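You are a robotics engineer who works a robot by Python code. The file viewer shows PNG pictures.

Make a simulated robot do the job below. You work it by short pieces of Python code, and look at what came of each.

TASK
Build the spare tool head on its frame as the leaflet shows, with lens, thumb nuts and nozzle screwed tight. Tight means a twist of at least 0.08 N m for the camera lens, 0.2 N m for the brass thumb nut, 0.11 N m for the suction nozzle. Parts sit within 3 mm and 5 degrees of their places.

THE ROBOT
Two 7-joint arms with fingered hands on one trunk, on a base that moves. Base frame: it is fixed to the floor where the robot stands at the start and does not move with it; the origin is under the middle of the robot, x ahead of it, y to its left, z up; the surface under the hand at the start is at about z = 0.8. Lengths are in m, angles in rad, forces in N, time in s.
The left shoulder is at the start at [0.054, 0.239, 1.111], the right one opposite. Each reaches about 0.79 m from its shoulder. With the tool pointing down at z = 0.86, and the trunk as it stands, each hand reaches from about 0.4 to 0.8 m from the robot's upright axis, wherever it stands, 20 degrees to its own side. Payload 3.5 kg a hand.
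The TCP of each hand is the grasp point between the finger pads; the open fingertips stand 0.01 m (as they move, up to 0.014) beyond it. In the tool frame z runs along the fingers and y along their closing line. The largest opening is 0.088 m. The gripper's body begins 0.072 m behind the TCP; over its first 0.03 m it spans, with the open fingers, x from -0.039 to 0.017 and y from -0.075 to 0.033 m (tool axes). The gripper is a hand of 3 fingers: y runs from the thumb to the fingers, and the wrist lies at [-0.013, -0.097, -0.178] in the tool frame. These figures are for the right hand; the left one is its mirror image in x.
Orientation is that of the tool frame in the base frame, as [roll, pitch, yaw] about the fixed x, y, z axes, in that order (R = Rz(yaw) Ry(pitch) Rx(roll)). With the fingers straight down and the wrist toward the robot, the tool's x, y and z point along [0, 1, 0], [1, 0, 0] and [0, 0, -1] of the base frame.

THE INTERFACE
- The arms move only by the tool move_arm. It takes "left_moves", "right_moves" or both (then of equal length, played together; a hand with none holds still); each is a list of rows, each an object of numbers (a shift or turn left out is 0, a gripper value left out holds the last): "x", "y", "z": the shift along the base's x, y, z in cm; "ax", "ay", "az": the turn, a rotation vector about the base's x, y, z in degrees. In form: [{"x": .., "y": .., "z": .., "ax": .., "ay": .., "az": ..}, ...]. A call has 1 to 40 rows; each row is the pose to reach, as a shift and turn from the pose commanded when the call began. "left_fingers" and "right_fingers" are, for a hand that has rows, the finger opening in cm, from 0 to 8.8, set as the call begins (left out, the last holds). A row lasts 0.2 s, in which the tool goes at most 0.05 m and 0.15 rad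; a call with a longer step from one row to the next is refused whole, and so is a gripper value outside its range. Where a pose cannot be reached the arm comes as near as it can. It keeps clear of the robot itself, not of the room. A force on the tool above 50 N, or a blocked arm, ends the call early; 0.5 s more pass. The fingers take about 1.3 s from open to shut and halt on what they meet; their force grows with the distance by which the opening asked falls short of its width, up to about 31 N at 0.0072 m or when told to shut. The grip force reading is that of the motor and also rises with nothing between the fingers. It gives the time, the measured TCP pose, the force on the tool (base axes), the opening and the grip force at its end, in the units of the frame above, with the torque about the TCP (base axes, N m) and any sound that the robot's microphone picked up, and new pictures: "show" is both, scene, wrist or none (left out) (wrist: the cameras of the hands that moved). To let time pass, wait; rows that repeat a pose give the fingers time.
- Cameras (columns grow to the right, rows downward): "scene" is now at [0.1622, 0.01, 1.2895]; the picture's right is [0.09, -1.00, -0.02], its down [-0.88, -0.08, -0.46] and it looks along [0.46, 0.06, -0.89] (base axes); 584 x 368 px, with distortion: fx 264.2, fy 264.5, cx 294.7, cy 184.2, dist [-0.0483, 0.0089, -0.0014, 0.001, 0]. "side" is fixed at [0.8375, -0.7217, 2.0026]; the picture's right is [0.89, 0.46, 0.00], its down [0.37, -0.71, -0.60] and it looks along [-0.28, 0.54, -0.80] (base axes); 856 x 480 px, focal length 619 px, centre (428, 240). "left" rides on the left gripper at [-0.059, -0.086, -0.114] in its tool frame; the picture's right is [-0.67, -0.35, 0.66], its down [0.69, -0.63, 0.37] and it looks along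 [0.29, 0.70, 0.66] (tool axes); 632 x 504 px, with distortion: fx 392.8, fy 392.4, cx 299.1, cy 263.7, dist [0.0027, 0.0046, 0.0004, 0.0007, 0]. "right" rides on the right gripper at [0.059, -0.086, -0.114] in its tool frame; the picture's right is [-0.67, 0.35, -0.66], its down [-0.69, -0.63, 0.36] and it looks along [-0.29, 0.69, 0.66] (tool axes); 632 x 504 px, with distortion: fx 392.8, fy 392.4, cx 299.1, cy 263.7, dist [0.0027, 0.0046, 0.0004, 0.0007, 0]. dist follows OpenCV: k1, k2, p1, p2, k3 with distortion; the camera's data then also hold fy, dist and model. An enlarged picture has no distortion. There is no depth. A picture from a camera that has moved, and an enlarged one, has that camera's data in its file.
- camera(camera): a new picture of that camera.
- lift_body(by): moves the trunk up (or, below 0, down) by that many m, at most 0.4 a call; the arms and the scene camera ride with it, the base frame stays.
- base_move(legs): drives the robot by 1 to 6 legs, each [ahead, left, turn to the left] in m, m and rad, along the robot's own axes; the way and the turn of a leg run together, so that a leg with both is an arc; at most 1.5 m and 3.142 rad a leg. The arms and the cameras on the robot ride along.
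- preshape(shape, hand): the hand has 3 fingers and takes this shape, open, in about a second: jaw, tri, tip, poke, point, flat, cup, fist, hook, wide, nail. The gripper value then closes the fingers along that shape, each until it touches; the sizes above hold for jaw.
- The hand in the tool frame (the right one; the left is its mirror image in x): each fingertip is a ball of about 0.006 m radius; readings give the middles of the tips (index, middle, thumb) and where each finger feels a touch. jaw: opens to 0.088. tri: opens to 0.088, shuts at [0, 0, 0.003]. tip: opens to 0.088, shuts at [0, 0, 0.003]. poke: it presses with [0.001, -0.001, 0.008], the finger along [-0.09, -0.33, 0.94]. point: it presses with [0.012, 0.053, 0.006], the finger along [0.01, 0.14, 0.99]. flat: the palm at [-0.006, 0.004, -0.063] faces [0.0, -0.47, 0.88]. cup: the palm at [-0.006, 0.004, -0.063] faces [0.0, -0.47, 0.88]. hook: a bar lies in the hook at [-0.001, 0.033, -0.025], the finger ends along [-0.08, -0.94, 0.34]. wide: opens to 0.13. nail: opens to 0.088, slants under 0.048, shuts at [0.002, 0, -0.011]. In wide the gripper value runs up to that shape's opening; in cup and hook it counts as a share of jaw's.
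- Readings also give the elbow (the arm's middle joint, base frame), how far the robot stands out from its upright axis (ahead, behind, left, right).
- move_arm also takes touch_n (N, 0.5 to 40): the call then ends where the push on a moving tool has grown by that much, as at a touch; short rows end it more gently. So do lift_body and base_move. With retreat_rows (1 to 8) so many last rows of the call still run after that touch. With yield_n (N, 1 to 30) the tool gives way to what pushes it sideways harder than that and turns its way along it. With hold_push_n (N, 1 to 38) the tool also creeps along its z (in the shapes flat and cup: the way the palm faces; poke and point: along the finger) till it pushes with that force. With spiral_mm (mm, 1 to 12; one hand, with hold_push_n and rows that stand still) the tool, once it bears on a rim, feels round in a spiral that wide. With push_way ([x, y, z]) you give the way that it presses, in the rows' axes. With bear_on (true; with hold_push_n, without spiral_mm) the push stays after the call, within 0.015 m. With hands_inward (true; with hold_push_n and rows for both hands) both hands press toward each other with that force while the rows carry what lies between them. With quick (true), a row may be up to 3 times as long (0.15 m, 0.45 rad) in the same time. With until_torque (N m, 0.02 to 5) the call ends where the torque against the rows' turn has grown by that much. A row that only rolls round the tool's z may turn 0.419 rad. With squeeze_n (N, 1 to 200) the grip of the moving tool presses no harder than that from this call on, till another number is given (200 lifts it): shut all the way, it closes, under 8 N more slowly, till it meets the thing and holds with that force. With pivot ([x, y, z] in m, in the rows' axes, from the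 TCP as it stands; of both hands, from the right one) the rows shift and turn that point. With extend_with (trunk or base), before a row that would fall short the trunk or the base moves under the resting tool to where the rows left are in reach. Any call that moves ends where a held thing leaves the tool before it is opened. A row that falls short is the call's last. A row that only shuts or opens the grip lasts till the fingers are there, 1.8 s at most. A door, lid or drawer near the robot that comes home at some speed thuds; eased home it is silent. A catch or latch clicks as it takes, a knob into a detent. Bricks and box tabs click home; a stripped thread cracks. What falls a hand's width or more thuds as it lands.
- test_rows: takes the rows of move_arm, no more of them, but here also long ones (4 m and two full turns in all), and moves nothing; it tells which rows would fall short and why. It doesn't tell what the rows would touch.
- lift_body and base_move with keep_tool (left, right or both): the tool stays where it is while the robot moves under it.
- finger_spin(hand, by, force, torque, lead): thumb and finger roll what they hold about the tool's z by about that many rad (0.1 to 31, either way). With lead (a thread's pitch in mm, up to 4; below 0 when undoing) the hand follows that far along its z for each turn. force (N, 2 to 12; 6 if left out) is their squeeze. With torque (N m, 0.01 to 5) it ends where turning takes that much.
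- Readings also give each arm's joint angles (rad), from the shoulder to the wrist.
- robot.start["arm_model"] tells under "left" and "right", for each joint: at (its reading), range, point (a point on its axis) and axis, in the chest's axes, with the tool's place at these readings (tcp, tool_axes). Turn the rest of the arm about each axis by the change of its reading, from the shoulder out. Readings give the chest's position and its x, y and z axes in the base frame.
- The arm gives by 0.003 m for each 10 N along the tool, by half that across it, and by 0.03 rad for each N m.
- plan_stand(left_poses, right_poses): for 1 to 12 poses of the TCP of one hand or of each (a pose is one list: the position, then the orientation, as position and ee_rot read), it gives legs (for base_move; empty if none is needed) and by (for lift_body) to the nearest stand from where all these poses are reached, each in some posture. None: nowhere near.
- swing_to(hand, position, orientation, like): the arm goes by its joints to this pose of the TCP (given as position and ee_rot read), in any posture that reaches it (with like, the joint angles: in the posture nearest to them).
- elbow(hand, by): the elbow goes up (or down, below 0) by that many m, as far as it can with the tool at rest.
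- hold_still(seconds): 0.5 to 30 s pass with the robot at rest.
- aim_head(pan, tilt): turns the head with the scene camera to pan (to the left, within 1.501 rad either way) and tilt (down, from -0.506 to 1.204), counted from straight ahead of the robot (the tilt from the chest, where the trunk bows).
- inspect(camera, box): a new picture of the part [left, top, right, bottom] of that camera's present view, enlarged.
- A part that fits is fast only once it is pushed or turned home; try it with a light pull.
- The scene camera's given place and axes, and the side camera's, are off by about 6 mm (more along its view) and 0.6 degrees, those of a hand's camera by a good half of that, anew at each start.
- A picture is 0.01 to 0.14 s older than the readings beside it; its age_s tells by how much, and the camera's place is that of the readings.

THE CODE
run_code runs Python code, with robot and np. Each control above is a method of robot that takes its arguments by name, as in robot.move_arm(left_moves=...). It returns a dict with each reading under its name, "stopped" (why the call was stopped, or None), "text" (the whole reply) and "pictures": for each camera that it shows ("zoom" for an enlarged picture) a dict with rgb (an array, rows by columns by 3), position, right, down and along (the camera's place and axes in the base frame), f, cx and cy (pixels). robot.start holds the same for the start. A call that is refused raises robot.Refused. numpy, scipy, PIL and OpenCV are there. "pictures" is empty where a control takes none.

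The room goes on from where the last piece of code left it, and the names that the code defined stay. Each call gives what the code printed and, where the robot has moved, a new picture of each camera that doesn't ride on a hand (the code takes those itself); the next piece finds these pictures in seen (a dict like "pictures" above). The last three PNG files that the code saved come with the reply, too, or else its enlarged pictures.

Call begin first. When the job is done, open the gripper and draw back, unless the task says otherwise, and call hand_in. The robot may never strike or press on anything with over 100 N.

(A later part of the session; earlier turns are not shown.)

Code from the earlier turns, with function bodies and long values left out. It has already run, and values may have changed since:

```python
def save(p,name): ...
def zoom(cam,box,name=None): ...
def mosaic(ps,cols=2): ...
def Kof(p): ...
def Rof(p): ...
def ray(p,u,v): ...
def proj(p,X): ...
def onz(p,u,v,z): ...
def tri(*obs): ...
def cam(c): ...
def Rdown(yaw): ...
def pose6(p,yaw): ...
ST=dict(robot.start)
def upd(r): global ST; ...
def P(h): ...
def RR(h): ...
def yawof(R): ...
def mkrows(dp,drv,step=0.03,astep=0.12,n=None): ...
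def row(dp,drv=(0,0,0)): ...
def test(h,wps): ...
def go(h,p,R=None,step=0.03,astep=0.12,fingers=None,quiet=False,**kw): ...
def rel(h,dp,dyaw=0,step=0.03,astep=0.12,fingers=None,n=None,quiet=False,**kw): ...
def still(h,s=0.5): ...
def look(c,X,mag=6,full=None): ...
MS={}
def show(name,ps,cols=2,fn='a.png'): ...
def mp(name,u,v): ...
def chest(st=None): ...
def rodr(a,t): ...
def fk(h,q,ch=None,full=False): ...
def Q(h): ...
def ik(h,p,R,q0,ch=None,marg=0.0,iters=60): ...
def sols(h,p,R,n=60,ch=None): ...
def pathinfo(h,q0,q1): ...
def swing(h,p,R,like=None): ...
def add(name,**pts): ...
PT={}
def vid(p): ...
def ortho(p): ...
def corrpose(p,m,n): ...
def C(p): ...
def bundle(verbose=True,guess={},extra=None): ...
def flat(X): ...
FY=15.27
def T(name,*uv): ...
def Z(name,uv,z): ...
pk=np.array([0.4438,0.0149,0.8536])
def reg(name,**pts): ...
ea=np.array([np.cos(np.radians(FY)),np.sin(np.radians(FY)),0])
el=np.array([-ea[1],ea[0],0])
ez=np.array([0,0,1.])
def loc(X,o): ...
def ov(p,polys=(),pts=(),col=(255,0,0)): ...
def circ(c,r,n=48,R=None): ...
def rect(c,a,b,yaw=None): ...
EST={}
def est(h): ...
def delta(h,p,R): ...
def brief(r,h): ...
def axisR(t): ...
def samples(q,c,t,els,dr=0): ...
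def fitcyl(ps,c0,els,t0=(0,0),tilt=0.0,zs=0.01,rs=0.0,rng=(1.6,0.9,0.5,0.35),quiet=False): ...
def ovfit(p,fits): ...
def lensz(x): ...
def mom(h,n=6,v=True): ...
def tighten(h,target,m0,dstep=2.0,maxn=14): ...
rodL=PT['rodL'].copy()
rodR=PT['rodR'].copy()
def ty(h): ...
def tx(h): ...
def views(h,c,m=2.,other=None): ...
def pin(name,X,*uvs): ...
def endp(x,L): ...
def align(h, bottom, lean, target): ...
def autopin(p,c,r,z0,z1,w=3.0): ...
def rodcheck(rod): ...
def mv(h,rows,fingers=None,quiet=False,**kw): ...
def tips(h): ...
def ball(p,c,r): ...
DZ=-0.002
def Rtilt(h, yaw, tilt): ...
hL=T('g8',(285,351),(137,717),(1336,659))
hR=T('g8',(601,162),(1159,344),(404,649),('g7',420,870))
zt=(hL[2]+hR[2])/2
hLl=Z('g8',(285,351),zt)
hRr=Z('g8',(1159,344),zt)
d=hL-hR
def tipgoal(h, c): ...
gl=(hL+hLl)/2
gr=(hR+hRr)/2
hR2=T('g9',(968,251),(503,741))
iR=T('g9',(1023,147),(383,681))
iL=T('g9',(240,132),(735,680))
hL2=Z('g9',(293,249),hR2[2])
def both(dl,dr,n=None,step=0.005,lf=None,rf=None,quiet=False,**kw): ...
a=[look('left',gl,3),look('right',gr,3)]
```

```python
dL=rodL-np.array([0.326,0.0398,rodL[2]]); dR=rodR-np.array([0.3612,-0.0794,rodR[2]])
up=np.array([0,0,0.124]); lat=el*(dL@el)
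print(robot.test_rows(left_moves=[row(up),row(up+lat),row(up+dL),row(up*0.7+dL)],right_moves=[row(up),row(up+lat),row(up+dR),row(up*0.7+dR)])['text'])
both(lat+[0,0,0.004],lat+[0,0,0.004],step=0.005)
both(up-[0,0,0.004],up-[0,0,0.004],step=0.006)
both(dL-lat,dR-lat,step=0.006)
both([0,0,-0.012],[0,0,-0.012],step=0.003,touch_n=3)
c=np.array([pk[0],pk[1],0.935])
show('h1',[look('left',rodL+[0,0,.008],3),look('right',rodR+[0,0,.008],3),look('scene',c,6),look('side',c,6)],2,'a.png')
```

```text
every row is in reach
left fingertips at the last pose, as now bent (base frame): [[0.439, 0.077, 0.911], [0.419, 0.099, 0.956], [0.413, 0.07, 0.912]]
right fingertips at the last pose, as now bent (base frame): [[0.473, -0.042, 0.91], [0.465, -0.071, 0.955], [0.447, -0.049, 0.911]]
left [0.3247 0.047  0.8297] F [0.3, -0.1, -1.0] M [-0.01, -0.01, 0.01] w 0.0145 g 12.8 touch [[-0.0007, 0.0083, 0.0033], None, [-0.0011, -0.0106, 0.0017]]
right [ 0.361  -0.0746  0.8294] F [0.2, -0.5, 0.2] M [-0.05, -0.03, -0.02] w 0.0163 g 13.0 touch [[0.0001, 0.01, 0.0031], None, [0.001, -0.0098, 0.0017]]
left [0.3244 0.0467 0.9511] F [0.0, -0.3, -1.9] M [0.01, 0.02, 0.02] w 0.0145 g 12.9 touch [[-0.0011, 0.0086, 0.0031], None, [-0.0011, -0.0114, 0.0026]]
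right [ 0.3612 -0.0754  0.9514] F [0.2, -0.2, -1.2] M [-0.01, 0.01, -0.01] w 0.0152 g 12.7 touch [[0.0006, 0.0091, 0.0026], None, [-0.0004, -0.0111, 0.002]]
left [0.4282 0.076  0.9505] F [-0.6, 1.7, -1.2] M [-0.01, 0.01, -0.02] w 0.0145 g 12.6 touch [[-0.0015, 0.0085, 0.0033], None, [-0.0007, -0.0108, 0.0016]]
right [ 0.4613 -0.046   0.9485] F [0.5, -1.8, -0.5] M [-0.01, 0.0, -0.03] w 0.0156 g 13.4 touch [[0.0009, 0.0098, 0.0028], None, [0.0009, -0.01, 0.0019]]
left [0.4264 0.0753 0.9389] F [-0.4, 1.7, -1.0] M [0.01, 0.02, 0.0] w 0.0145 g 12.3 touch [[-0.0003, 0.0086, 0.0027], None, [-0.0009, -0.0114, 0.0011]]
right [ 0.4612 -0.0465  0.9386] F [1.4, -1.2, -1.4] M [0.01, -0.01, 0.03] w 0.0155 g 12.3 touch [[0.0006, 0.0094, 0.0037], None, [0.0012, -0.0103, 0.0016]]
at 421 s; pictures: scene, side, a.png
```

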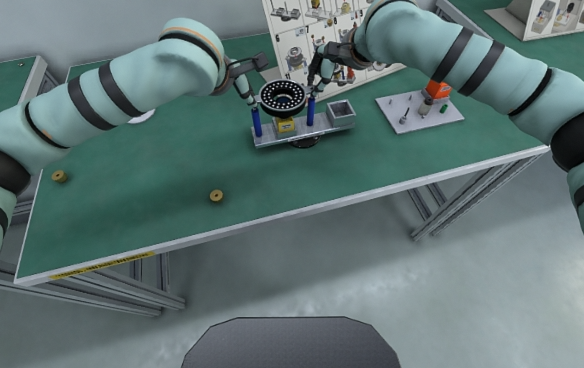

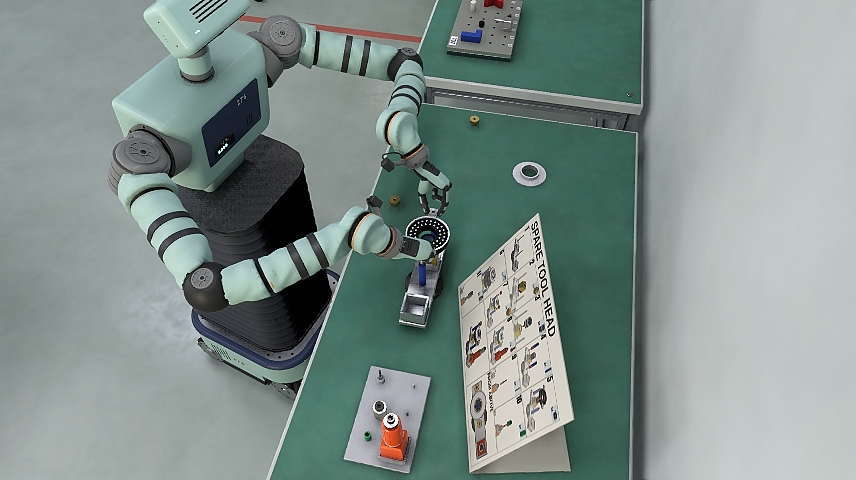

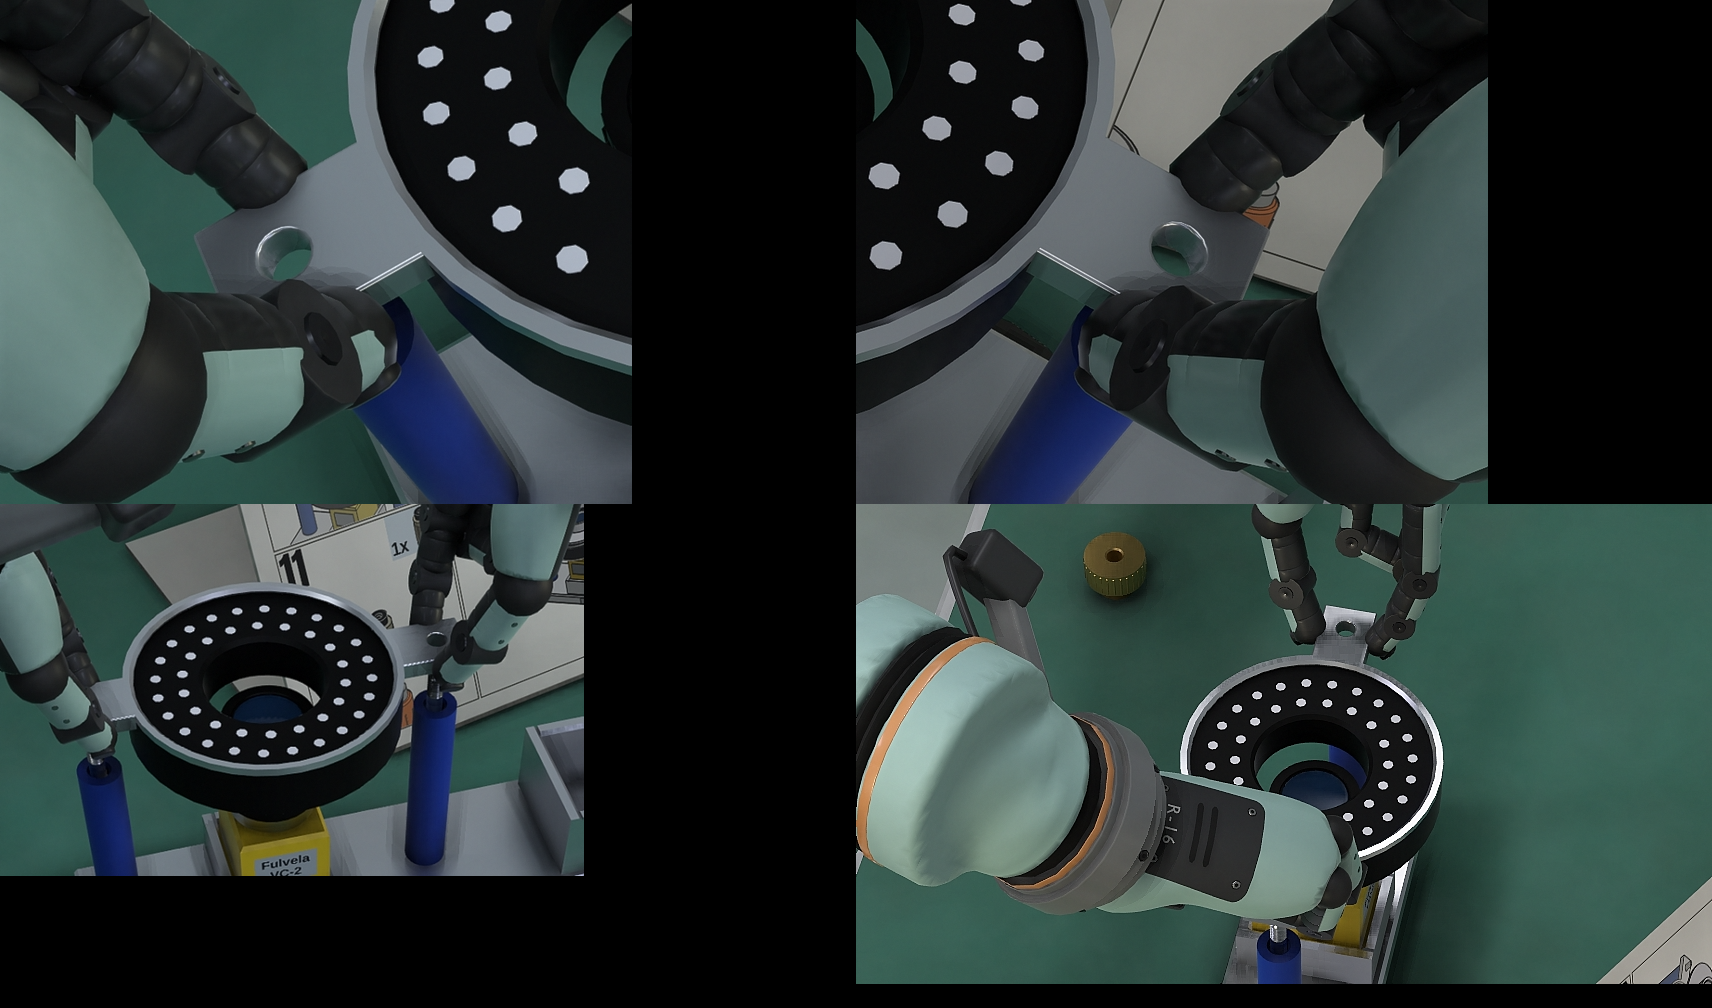

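```python
both([0,0,-0.006],[0,0,-0.006],step=0.002,touch_n=3)
c=np.array([pk[0],pk[1],0.92])
show('h2',[look('left',c-[0,0,.02],1.15),look('right',c-[0,0,.02],1.15),look('scene',c-[0,0,.02],6),look('side',c,6)],2,'a.png')
```

```text
left [0.4268 0.0763 0.9311] F [-0.8, 0.8, -1.4] M [0.0, -0.02, 0.01] w 0.0145 g 12.9 touch [[-0.0014, 0.0088, 0.0031], None, [-0.0016, -0.0103, 0.0019]]
right [ 0.4613 -0.0462  0.9317] F [0.9, -0.9, -1.6] M [0.01, -0.02, 0.01] w 0.0156 g 12.9 touch [[0.0008, 0.0103, 0.0032], None, [0.0005, -0.0102, 0.002]]
at 422 s; pictures: scene, side, a.png
```

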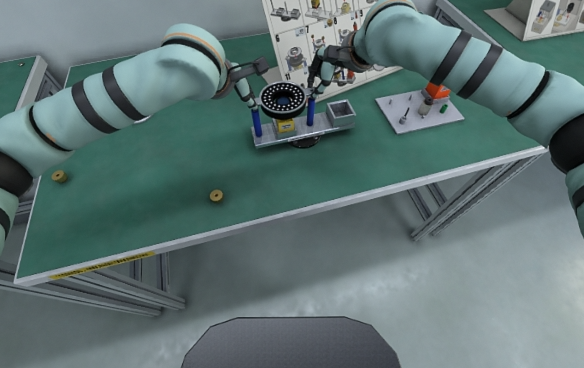

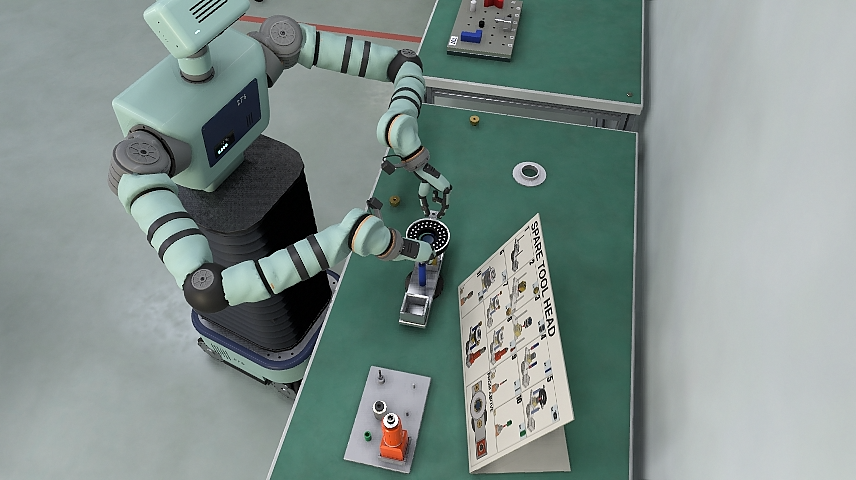

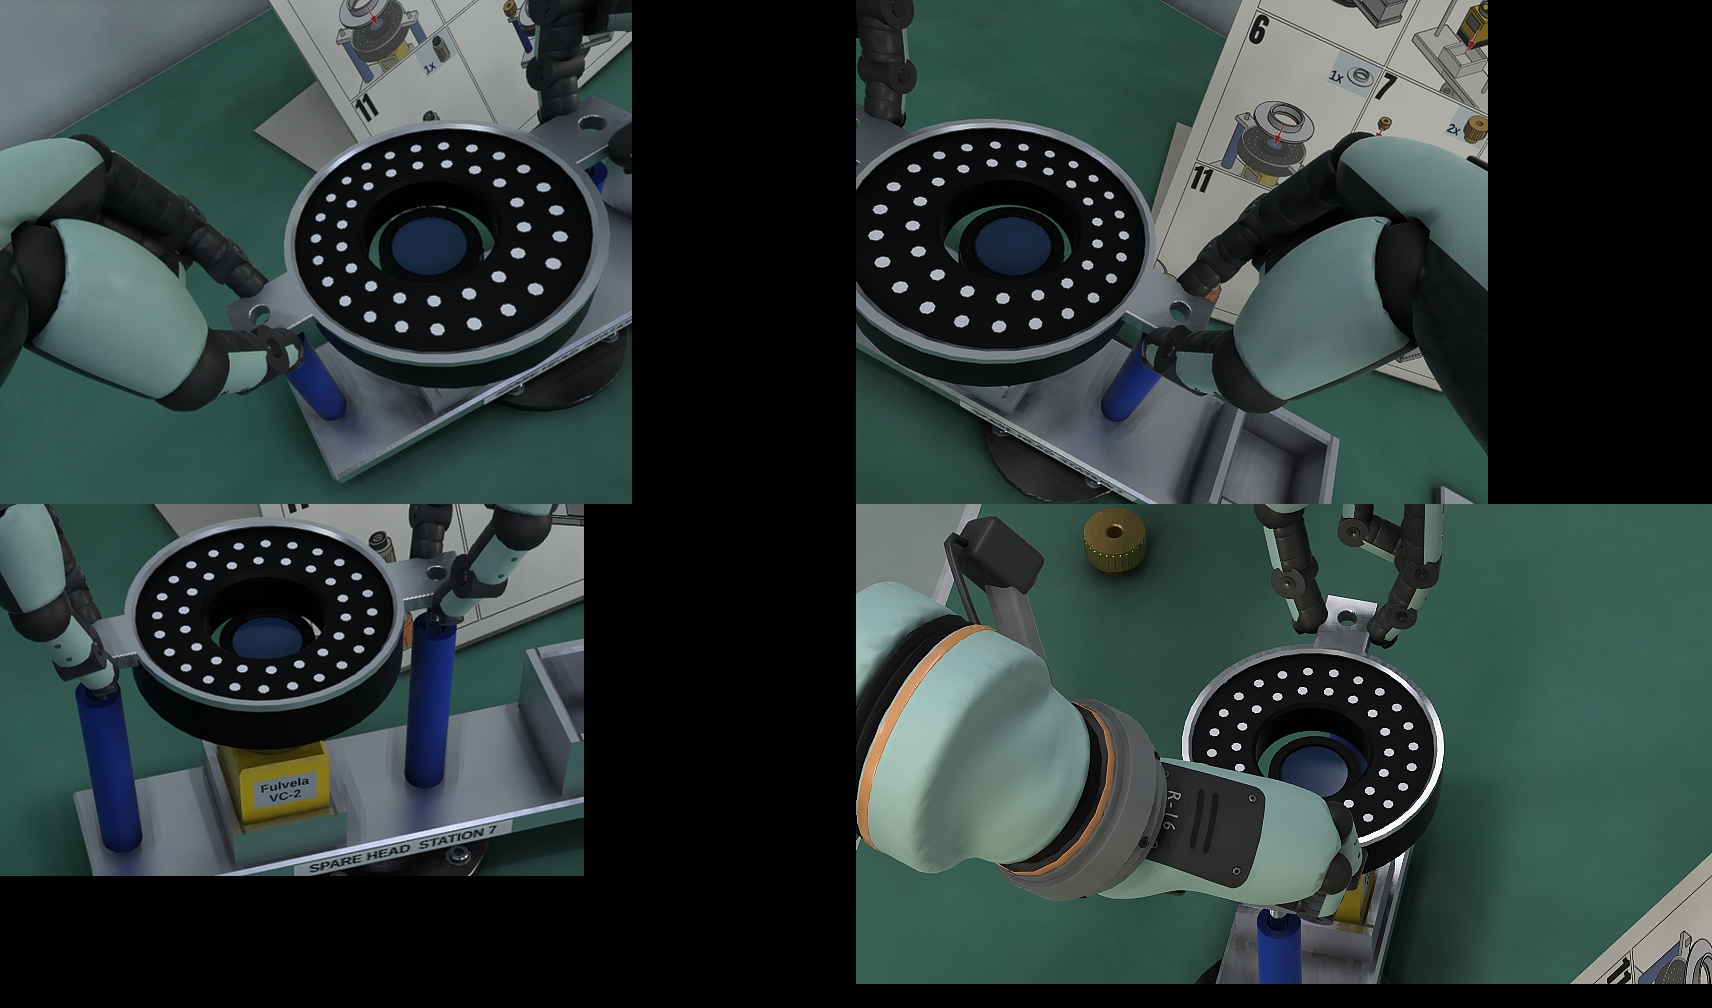

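```python
reg('l5',BR=(326,157),FR=(538,238),FL=(463,445)); reg('l5',rodL=(78,639),rodR=(443,566),FL=(229,812),FR=(349,786))
PT['glass']=T('l5',(231,226),(1086,150),(265,615),(1311,719)); print(loc(PT['glass'],pk))
reg('h2',glass=(429,246)); reg('h2',glass=(1013,245),BR2=(1339,438)); reg('h2',BL2=(525,650),FL=(234,833),FR=(346,810))
a=T('h2',(260,315),(1347,617)); b=T('h2',(591,122),(1180,311),(436,573))
print(loc(a,rodL),loc(b,rodR),np.linalg.norm(a-b))
show('tmp',[ov(p,[circ(rodL*[1,1,0]+[0,0,.8366],.0076),circ(rodR*[1,1,0]+[0,0,.8366],.0076)],[rodL*[1,1,0]+[0,0,a[2]],rodR*[1,1,0]+[0,0,b[2]]]) for p in MS['h2'][0]],2,'a.png')
```

```text
reg left [ 0.5  0.6 -0.1  1.4 -0.5 -0.7] res px [-0.1  0.8  0.7  0.5 -0.8 -1. ]
reg scene [ 0.1  0.  -0.   0.1 -0.2  0.2] res px [-0.2 -0.2 -0.1  0.4  0.2  0.1  0.2 -0.4]
[0.4436 0.0147 0.9193] [0.4 0.1 0.4 0.2]
[-0.21 -0.1  65.67]
reg left [ 1.  -1.3  0.9 -1.  -0.4  0.5] res px [ 0.6 -1.3]
reg right [ 0.6  0.5  0.5  0.8  0.3 -1.1] res px [ 0.2 -0.9 -0.1  0.2]
reg scene [-0.3 -0.  -0.  -1.3  0.5  0.1] res px [ 0.4 -0.8 -0.7  0.9  0.4  0.1]
[0.4263 0.0751 0.9348] [0.3 0.3]
[ 0.4609 -0.0448  0.9337] [0.5 0.6 0.1]
[-1.14  0.78  9.29] [ 0.68 -0.22  8.19] 0.12483516451203695
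at 422 s; pictures: a.png
```

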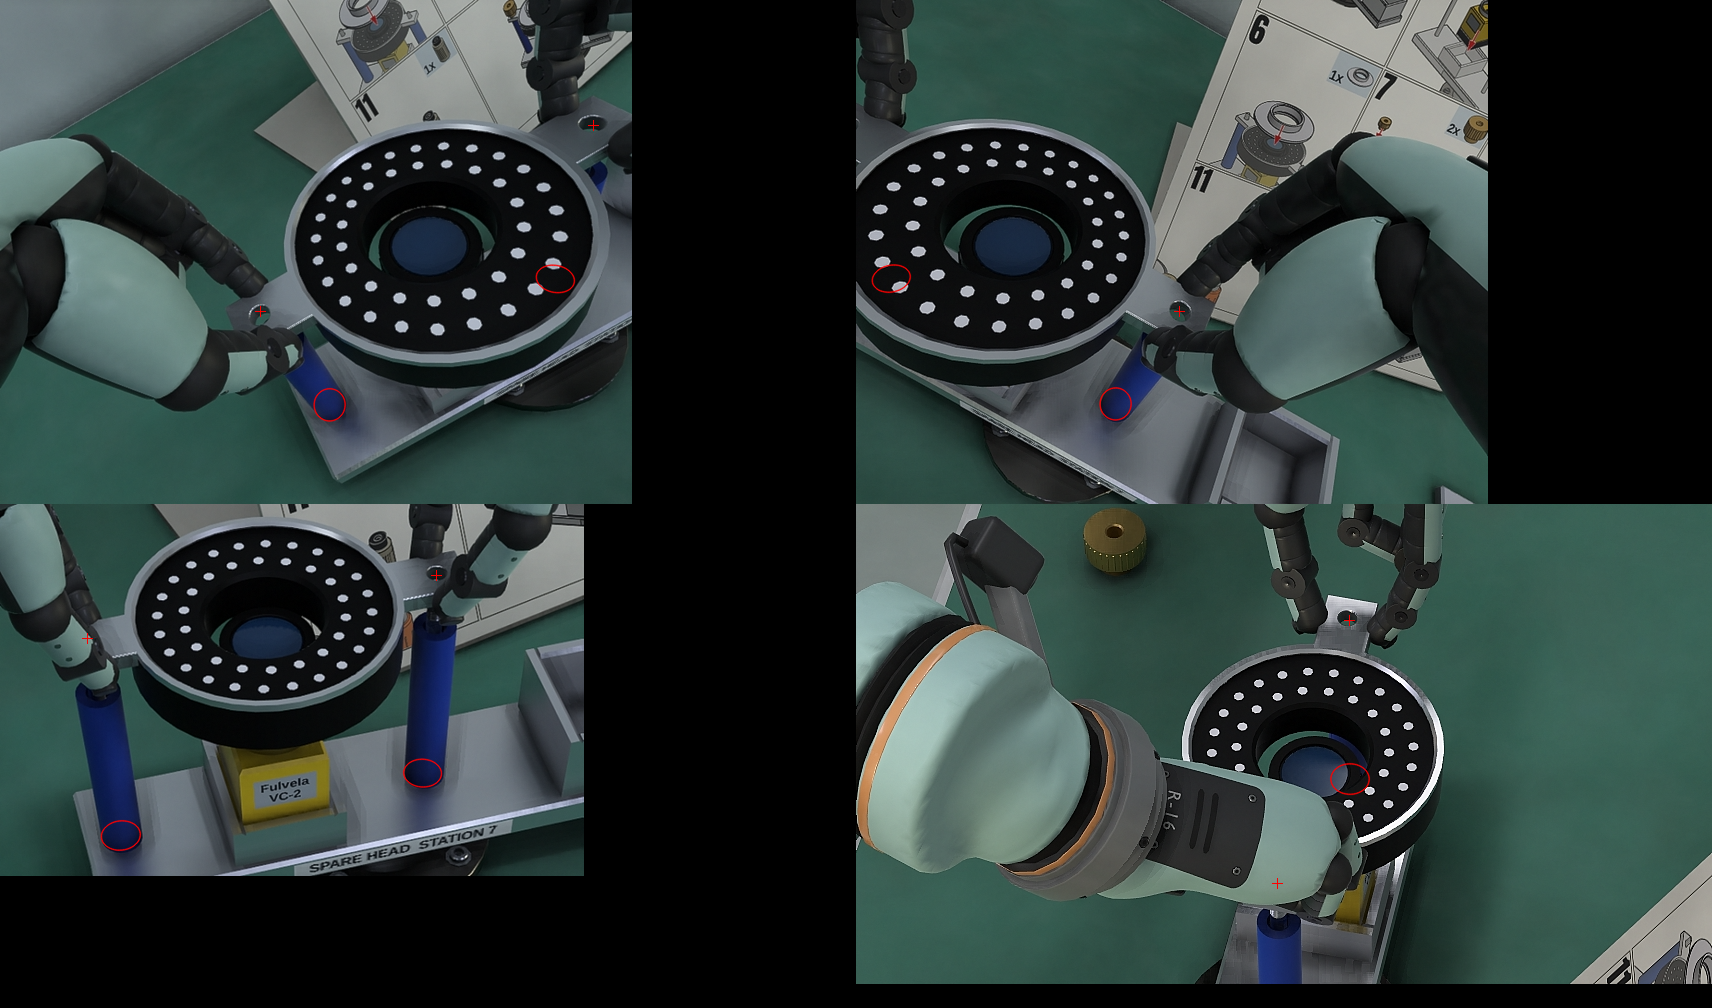

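```python
both(0.0011*ea-0.0004*el-0.0008*ez,-0.0007*ea-0.0002*el,n=2,quiet=True)
r=both([0,0,-0.010],[0,0,-0.010],step=0.001,touch_n=3)
a=[look('left',rodL,3),look('right',rodR,3)]
if not r['stopped']: r=both([0,0,-0.011],[0,0,-0.011],step=0.001,touch_n=3)
both([0,0,0],[0,0,0],n=3)
show('h3',a+[look('left',rodL,3),look('right',rodR,3)],2,'a.png')
```

```text
left [0.4282 0.0756 0.9218] F [-1.3, 0.7, -1.4] M [-0.01, 0.02, 0.0] w 0.0145 g 13.1 touch [[-0.0008, 0.0095, 0.0024], None, [-0.0017, -0.0109, 0.0021]]
right [ 0.4597 -0.046   0.9219] F [1.3, -2.8, -1.7] M [-0.03, -0.02, 0.0] w 0.0156 g 12.9 touch [[0.0022, 0.0097, 0.0028], None, [0.0022, -0.0106, 0.0021]]
left [0.4279 0.0758 0.9153] F [-0.6, -0.1, 0.6] M [-0.01, -0.05, 0.0] w 0.0146 g 12.9 touch [[-0.001, 0.0084, 0.0035], None, [-0.0006, -0.0112, 0.0025]]
right [ 0.461  -0.0467  0.9148] F [1.3, 0.0, 0.3] M [0.0, 0.0, 0.0] w 0.0156 g 13.0 touch [[0.0008, 0.0097, 0.0032], None, [0.0015, -0.0094, 0.0022]]
STOP stopped in row 10 (left hand): the force on the tool changed by as much as was asked; the commanded pose now lies on the row's line, as far along as the tool got
left [0.4279 0.0759 0.9153] F [-0.07, 0.32, 0.55] M [-0.01, 0.03, 0.0] w 0.0146 g 13.2 touch [[-0.0003, 0.009, 0.0027], None, [-0.0007, -0.0114, 0.0018]]
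right [ 0.461  -0.0467  0.9148] F [0.49, -0.3, 0.05] M [-0.02, -0.03, -0.03] w 0.0156 g 13.0 touch [[0.0007, 0.0106, 0.003], None, [0.0013, -0.0093, 0.0018]]
at 428 s; pictures: scene, side, a.png
```

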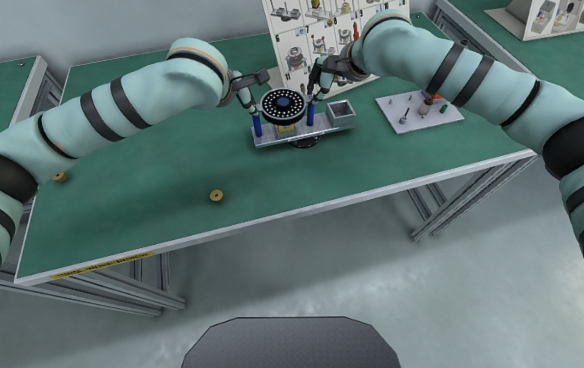

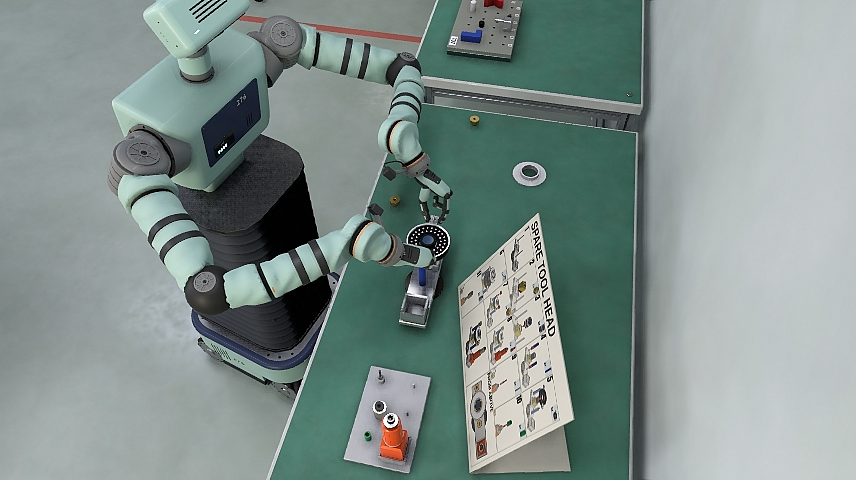

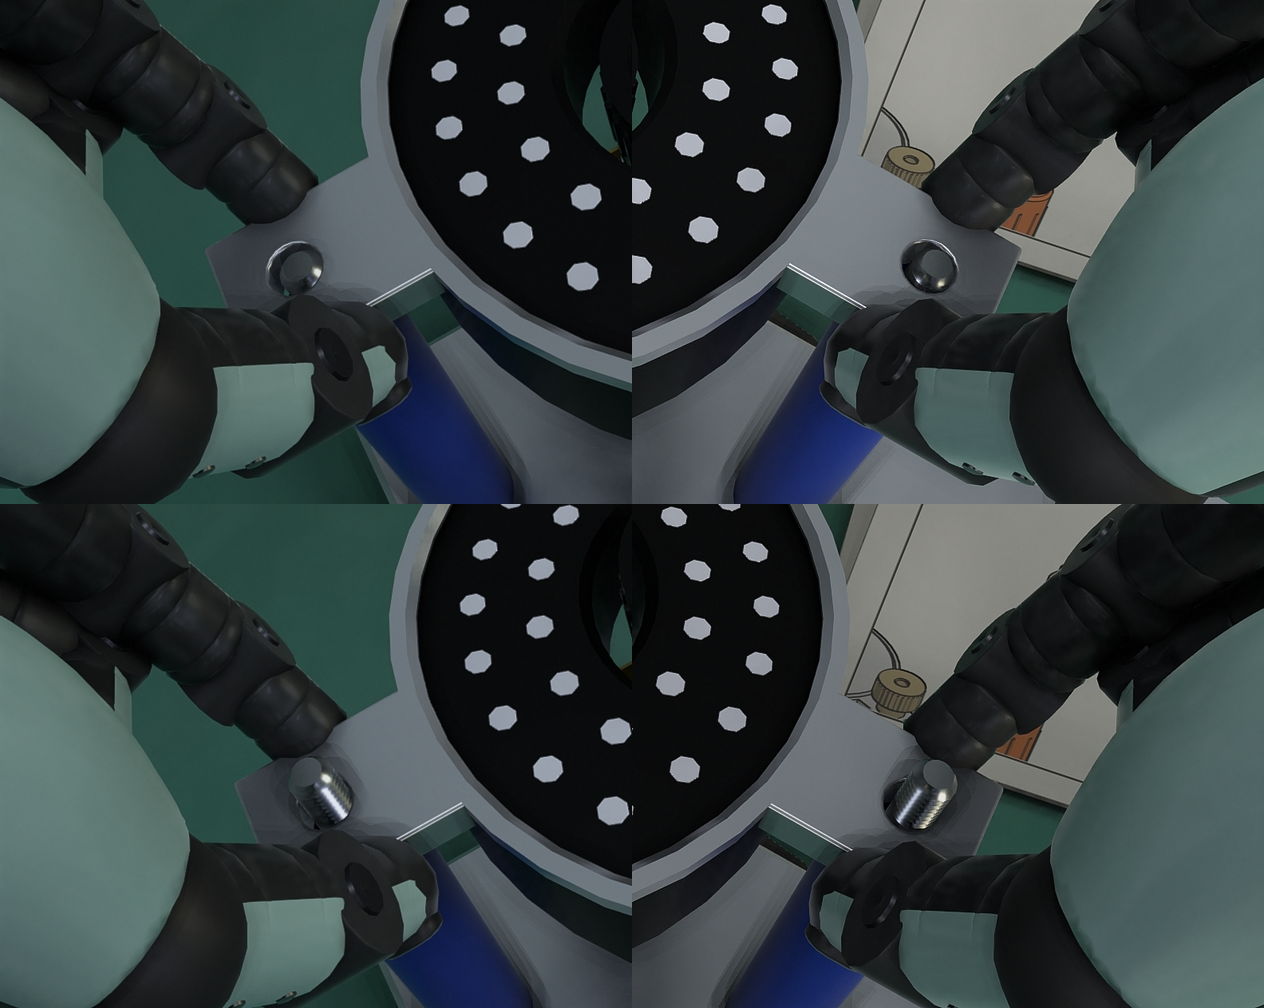

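```python
both([0,0,0],[0,0,0],n=3,lf=3.2,rf=3.2,quiet=True)
both(0.02*el+0.05*ez,-0.02*el+0.05*ez,step=0.01,quiet=True)
go('right',[0.40,-0.22,1.02],30,quiet=True)
go('left',[0.42,0.25,0.99],FY,quiet=True)
upd(robot.preshape(shape='tri',hand='left'))
dif=np.array([0.535,0.42,0.815])
test('left',[([0.535,0.42,0.9],15),([0.535,0.42,0.81],15)])
r=upd(robot.base_move(legs=[[0.05,0,0]])); EST.clear(); print(r['robot x, y, heading'])
go('left',[0.535,0.42,0.88],15,fingers=7.0)
r=upd(robot.aim_head(pan=0.3,tilt=0.75))
c=np.array([pk[0],pk[1],0.91])
show('f1',[look('left',dif,2),look('scene',c,6),look('side',dif,6),look('side',c,6)],2,'a.png')
```

```text
every row is in reach
left fingertips at the last pose, as now bent (base frame): [[0.583, 0.427, 0.807], [0.577, 0.44, 0.807], [0.486, 0.408, 0.809]]
[-0.1038, -0.0004, -0.001]
[left] t=439.7 p=[0.5322 0.4212 0.8801] yaw=15.0 zdir=[ 0.0007 -0.0009] F=[-0.1, -0.2, 0.6] M=[0.02, -0.02, -0.03] w=0.0699 g=0.0 stop=None
at 441 s; pictures: scene, side, a.png
```

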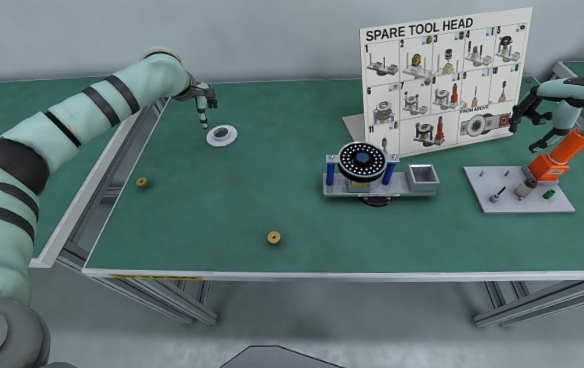

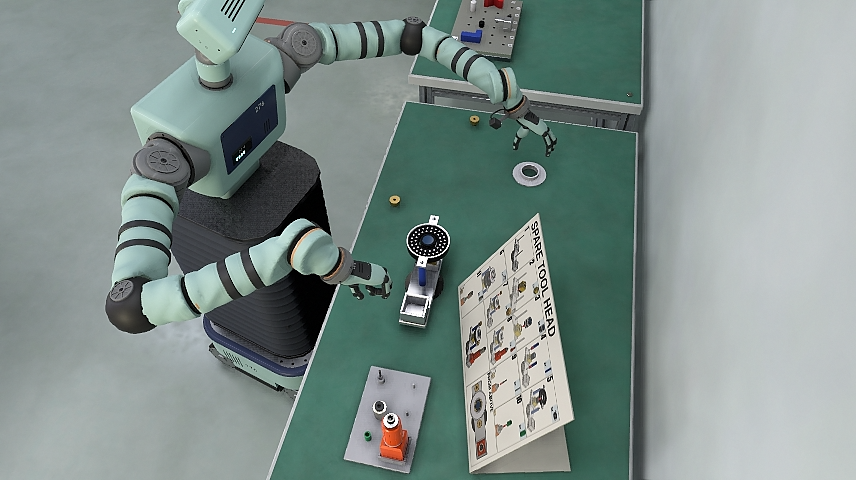

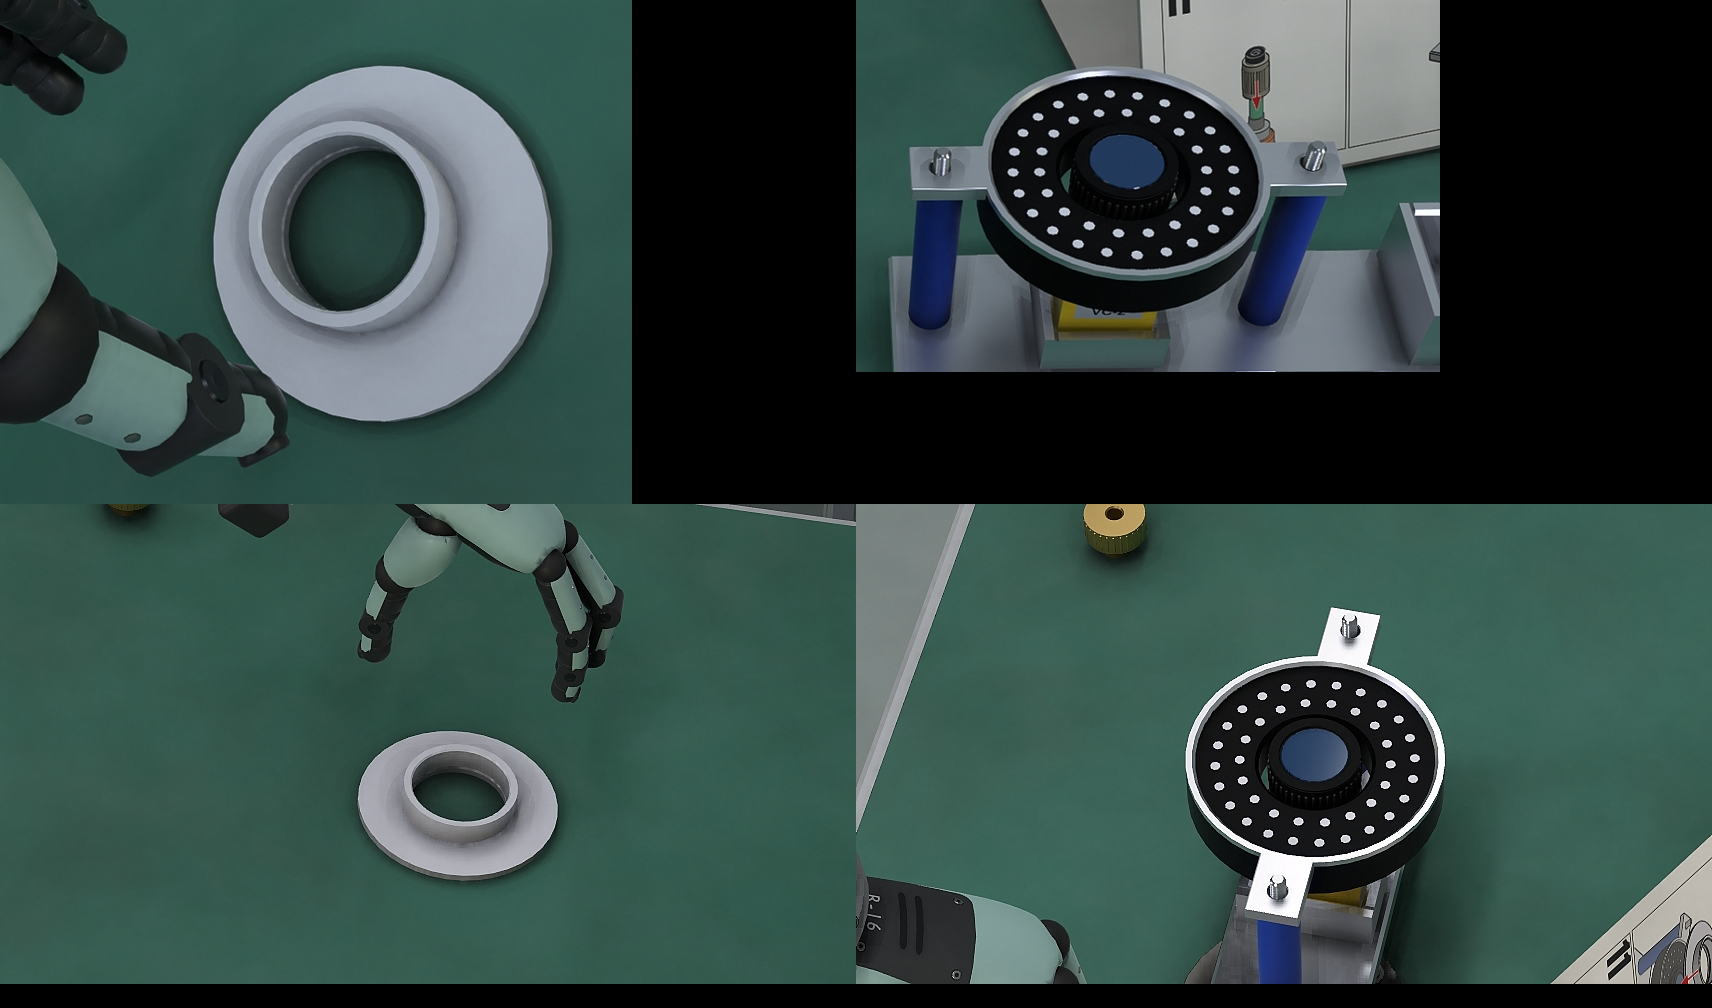

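```python
top=T('f1',(345,223),(461,786))
ps=[MS['f1'][0][0],MS['f1'][0][2],look('scene',top,6)]
def rad(name,uvs,c): return [round(float(np.linalg.norm(Z(name,uv,c[2])-c)*1000),1) for uv in uvs]
print(rad('f1',[(345,121),(345,326),(250,223),(440,223),(345,133),(345,311)],top),rad('f1',[(385,66),(385,419),(214,245),(548,240)],top-[0,0,.011]))
eD=[('all',.024,0.0),('all',.021,0.0),('all',.0425,-0.011)]
xd=fitcyl(ps,top,eD,rs=0.0005,rng=(2.5,1.6,0.9,0.5,0.35))
ps2=[MS['f1'][0][1],MS['f1'][0][3]]
eG=[('far',.0475,0.0),('near',.0475,0.0),('far',.0438,-0.002)]
xg=fitcyl(ps2,np.array([pk[0],pk[1],0.9175]),eG,rs=0.0005,tilt=0.02)
print(loc(xg[:3],pk))
show('tmp',[ovfit(p,[(xd,eD)]) for p in ps[:2]]+[ovfit(p,[(xg,eG)]) for p in ps2],2,'a.png')
```

```text
[0.5402 0.4096 0.8156] [1.2 1.2]
[25.7, 24.4, 25.9, 24.3, 22.5, 21.1] [44.7, 43.3, 45.1, 43.4]
fit [0.5405 0.4097 0.8176] lean deg [ 0. -0.] dr mm 1.01 inliers 137 / 184
fit [0.4439 0.0152 0.9183] lean deg [ 1.  -0.7] dr mm 0.18 inliers 80 / 98
[ 0.12  0.26 64.66]
at 441 s; pictures: a.png
```

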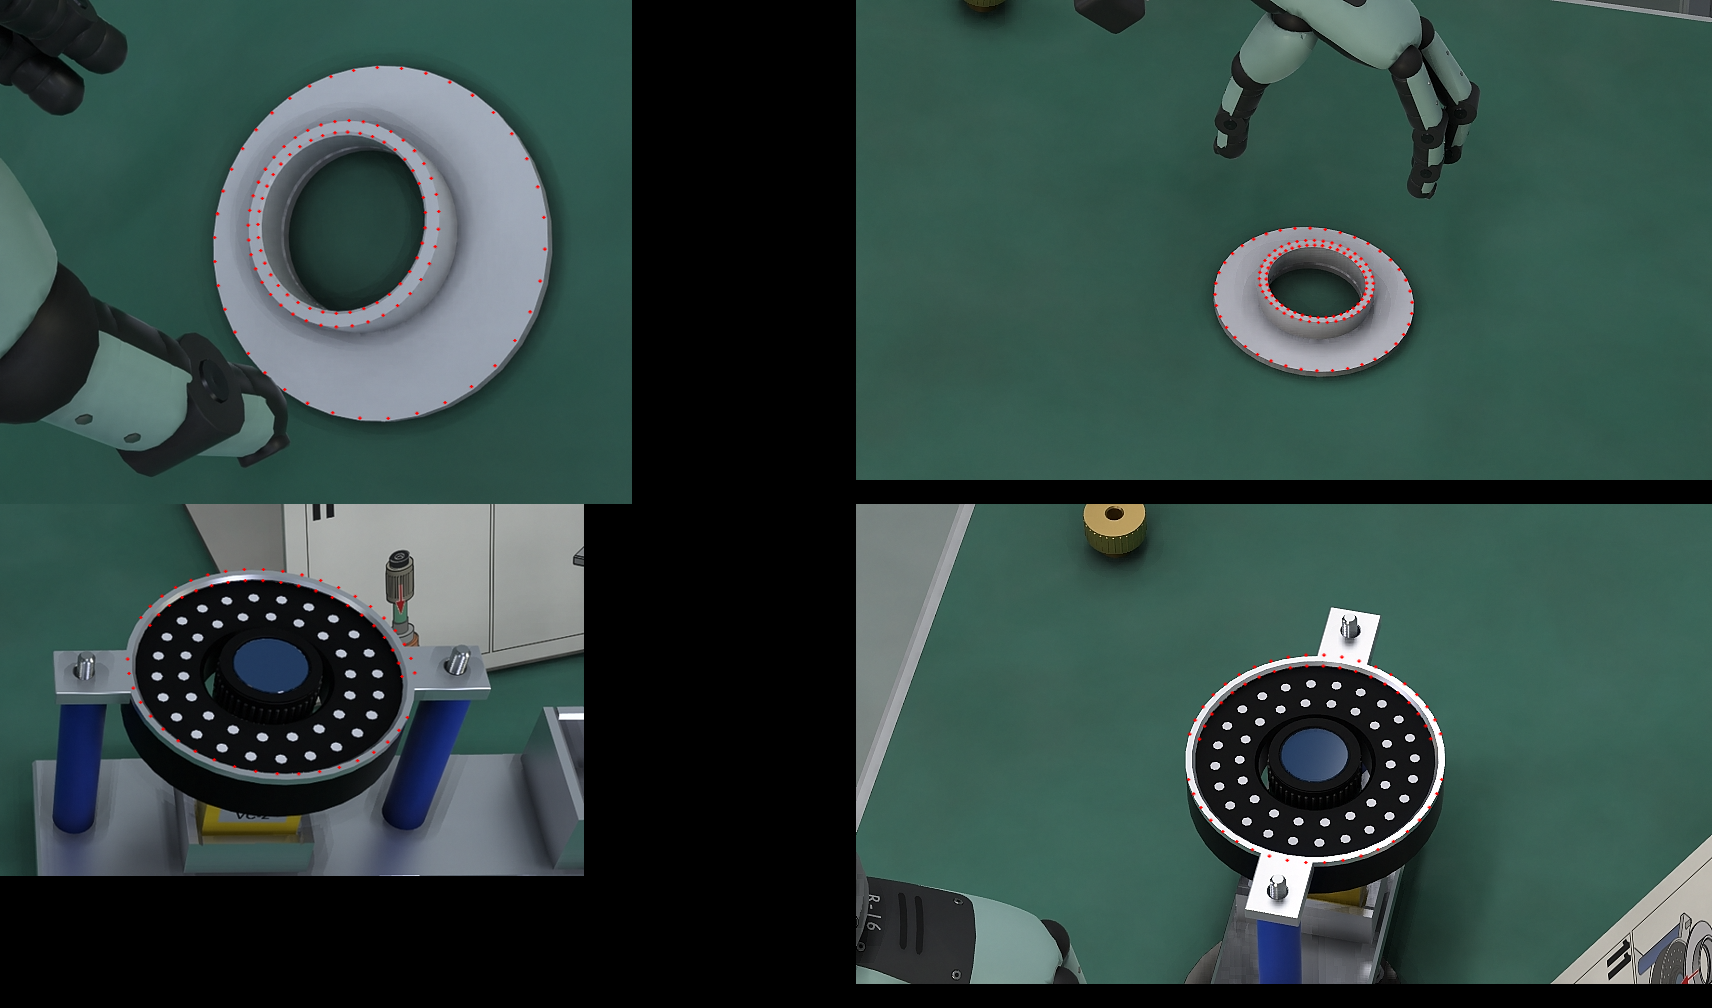

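```python
g=xd[:3]
go('left',[g[0],g[1],0.83],15,fingers=6.2,step=0.012,quiet=True)
r=rel('left',[0,0,-0.019],step=0.0015,touch_n=2.5)
if r['stopped']: rel('left',[0,0,0.001],quiet=True)
rel('left',[0,0,0],n=3,fingers=0,squeeze_n=7); print(ST['left_fingertips'])
a=look('left',P('left'),1.5)
rel('left',[0,0,0.008],step=0.003); still('left',6)
show('f2',[a,look('left',P('left'),1.5)],2,'a.png')
```

```text
[left] t=445.1 p=[0.5415 0.4105 0.8144] yaw=15.0 zdir=[0.0013 0.0014] F=[0.0, 0.5, 2.3] M=[0.03, -0.06, -0.03] w=0.0619 g=0.2 stop=None
   > left_touch: [-, [0.0085, 0.037, 0.0103], -]
[left] t=446.4 p=[0.5417 0.409  0.8139] yaw=15.0 zdir=[ 0.0018 -0.0006] F=[-0.1, 0.1, 3.5] M=[0.0, -0.05, 0.0] w=0.0475 g=1.7 stop=None
   > left_mean force: [0.67, 0.22, 3.79]
   > left_touch: [[-0.0098, 0.03, 0.0086], [0.0082, 0.0254, 0.0067], [-0.0021, -0.0317, 0.0066]]
[[-0.0074, 0.0275, 0.003], [0.0074, 0.0283, 0.0023], [-0.0002, -0.0318, 0.0031]]
[left] t=447.4 p=[0.5397 0.4104 0.8196] yaw=15.1 zdir=[-0.0006 -0.0002] F=[0.3, 0.4, -0.5] M=[-0.01, -0.03, 0.01] w=0.0437 g=7.6 stop=None
   > left_touch: [[-0.0063, 0.0225, 0.0037], [0.0074, 0.0236, 0.0031], [0.0002, -0.0266, 0.0035]]
[left] t=453.4 p=[0.5394 0.4104 0.8208] yaw=15.1 zdir=[-0.0006 -0.0002] F=[0.3, -0.5, -0.5] M=[0.02, 0.0, -0.05] w=0.0436 g=6.7 stop=None
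   > left_mean force: [-0.15, 0.01, -0.28]
   > left_touch: [[-0.0054, 0.0228, 0.0037], [0.0069, 0.0228, 0.0046], [-0.0002, -0.0275, 0.0034]]
at 453 s; pictures: scene, side, a.png
```

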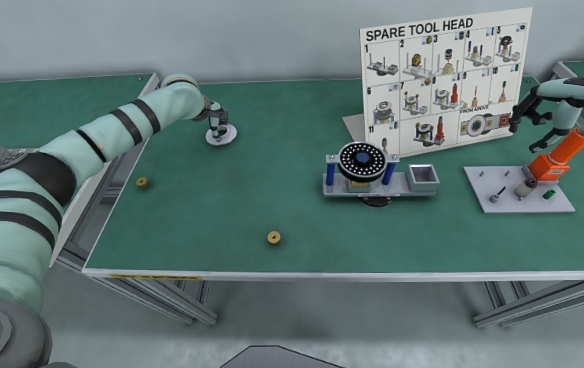

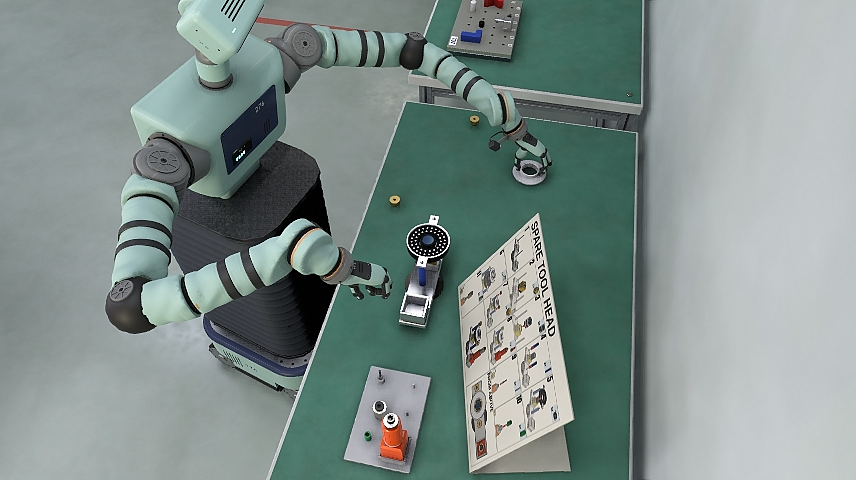

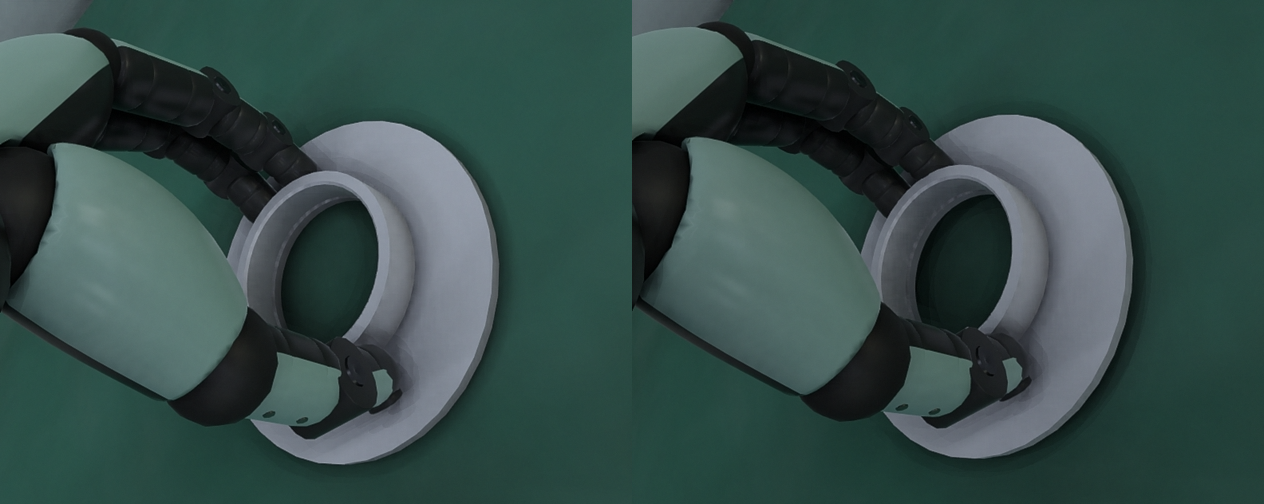

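```python
go('left',[0.47,0.30,0.85],15,step=0.015,quiet=True)
go('left',[0.44,0.20,0.965],15,step=0.015,quiet=True)
go('left',[pk[0]+0.002,pk[1],0.965],10,step=0.015,quiet=True)
go('left',[pk[0]+0.002,pk[1],0.936],10,step=0.005,touch_n=3)
r=upd(robot.aim_head(pan=0.0,tilt=0.8))
c=np.array([pk[0],pk[1],0.925])
ps=[look('left',c,1.4),look('scene',c,6),look('side',c,6)]
show('f3',ps,2,'a.png')
```

```text
[left] t=463.5 p=[0.4452 0.0164 0.9362] yaw=9.9 zdir=[ 0.0011 -0.0029] F=[0.0, -0.8, -0.3] M=[-0.02, -0.02, 0.01] w=0.0436 g=6.8 stop=None
   > left_touch: [[-0.0057, 0.0227, 0.0032], [0.0064, 0.0238, 0.0031], [0.0007, -0.0259, 0.0031]]
at 465 s; pictures: scene, side, a.png
```

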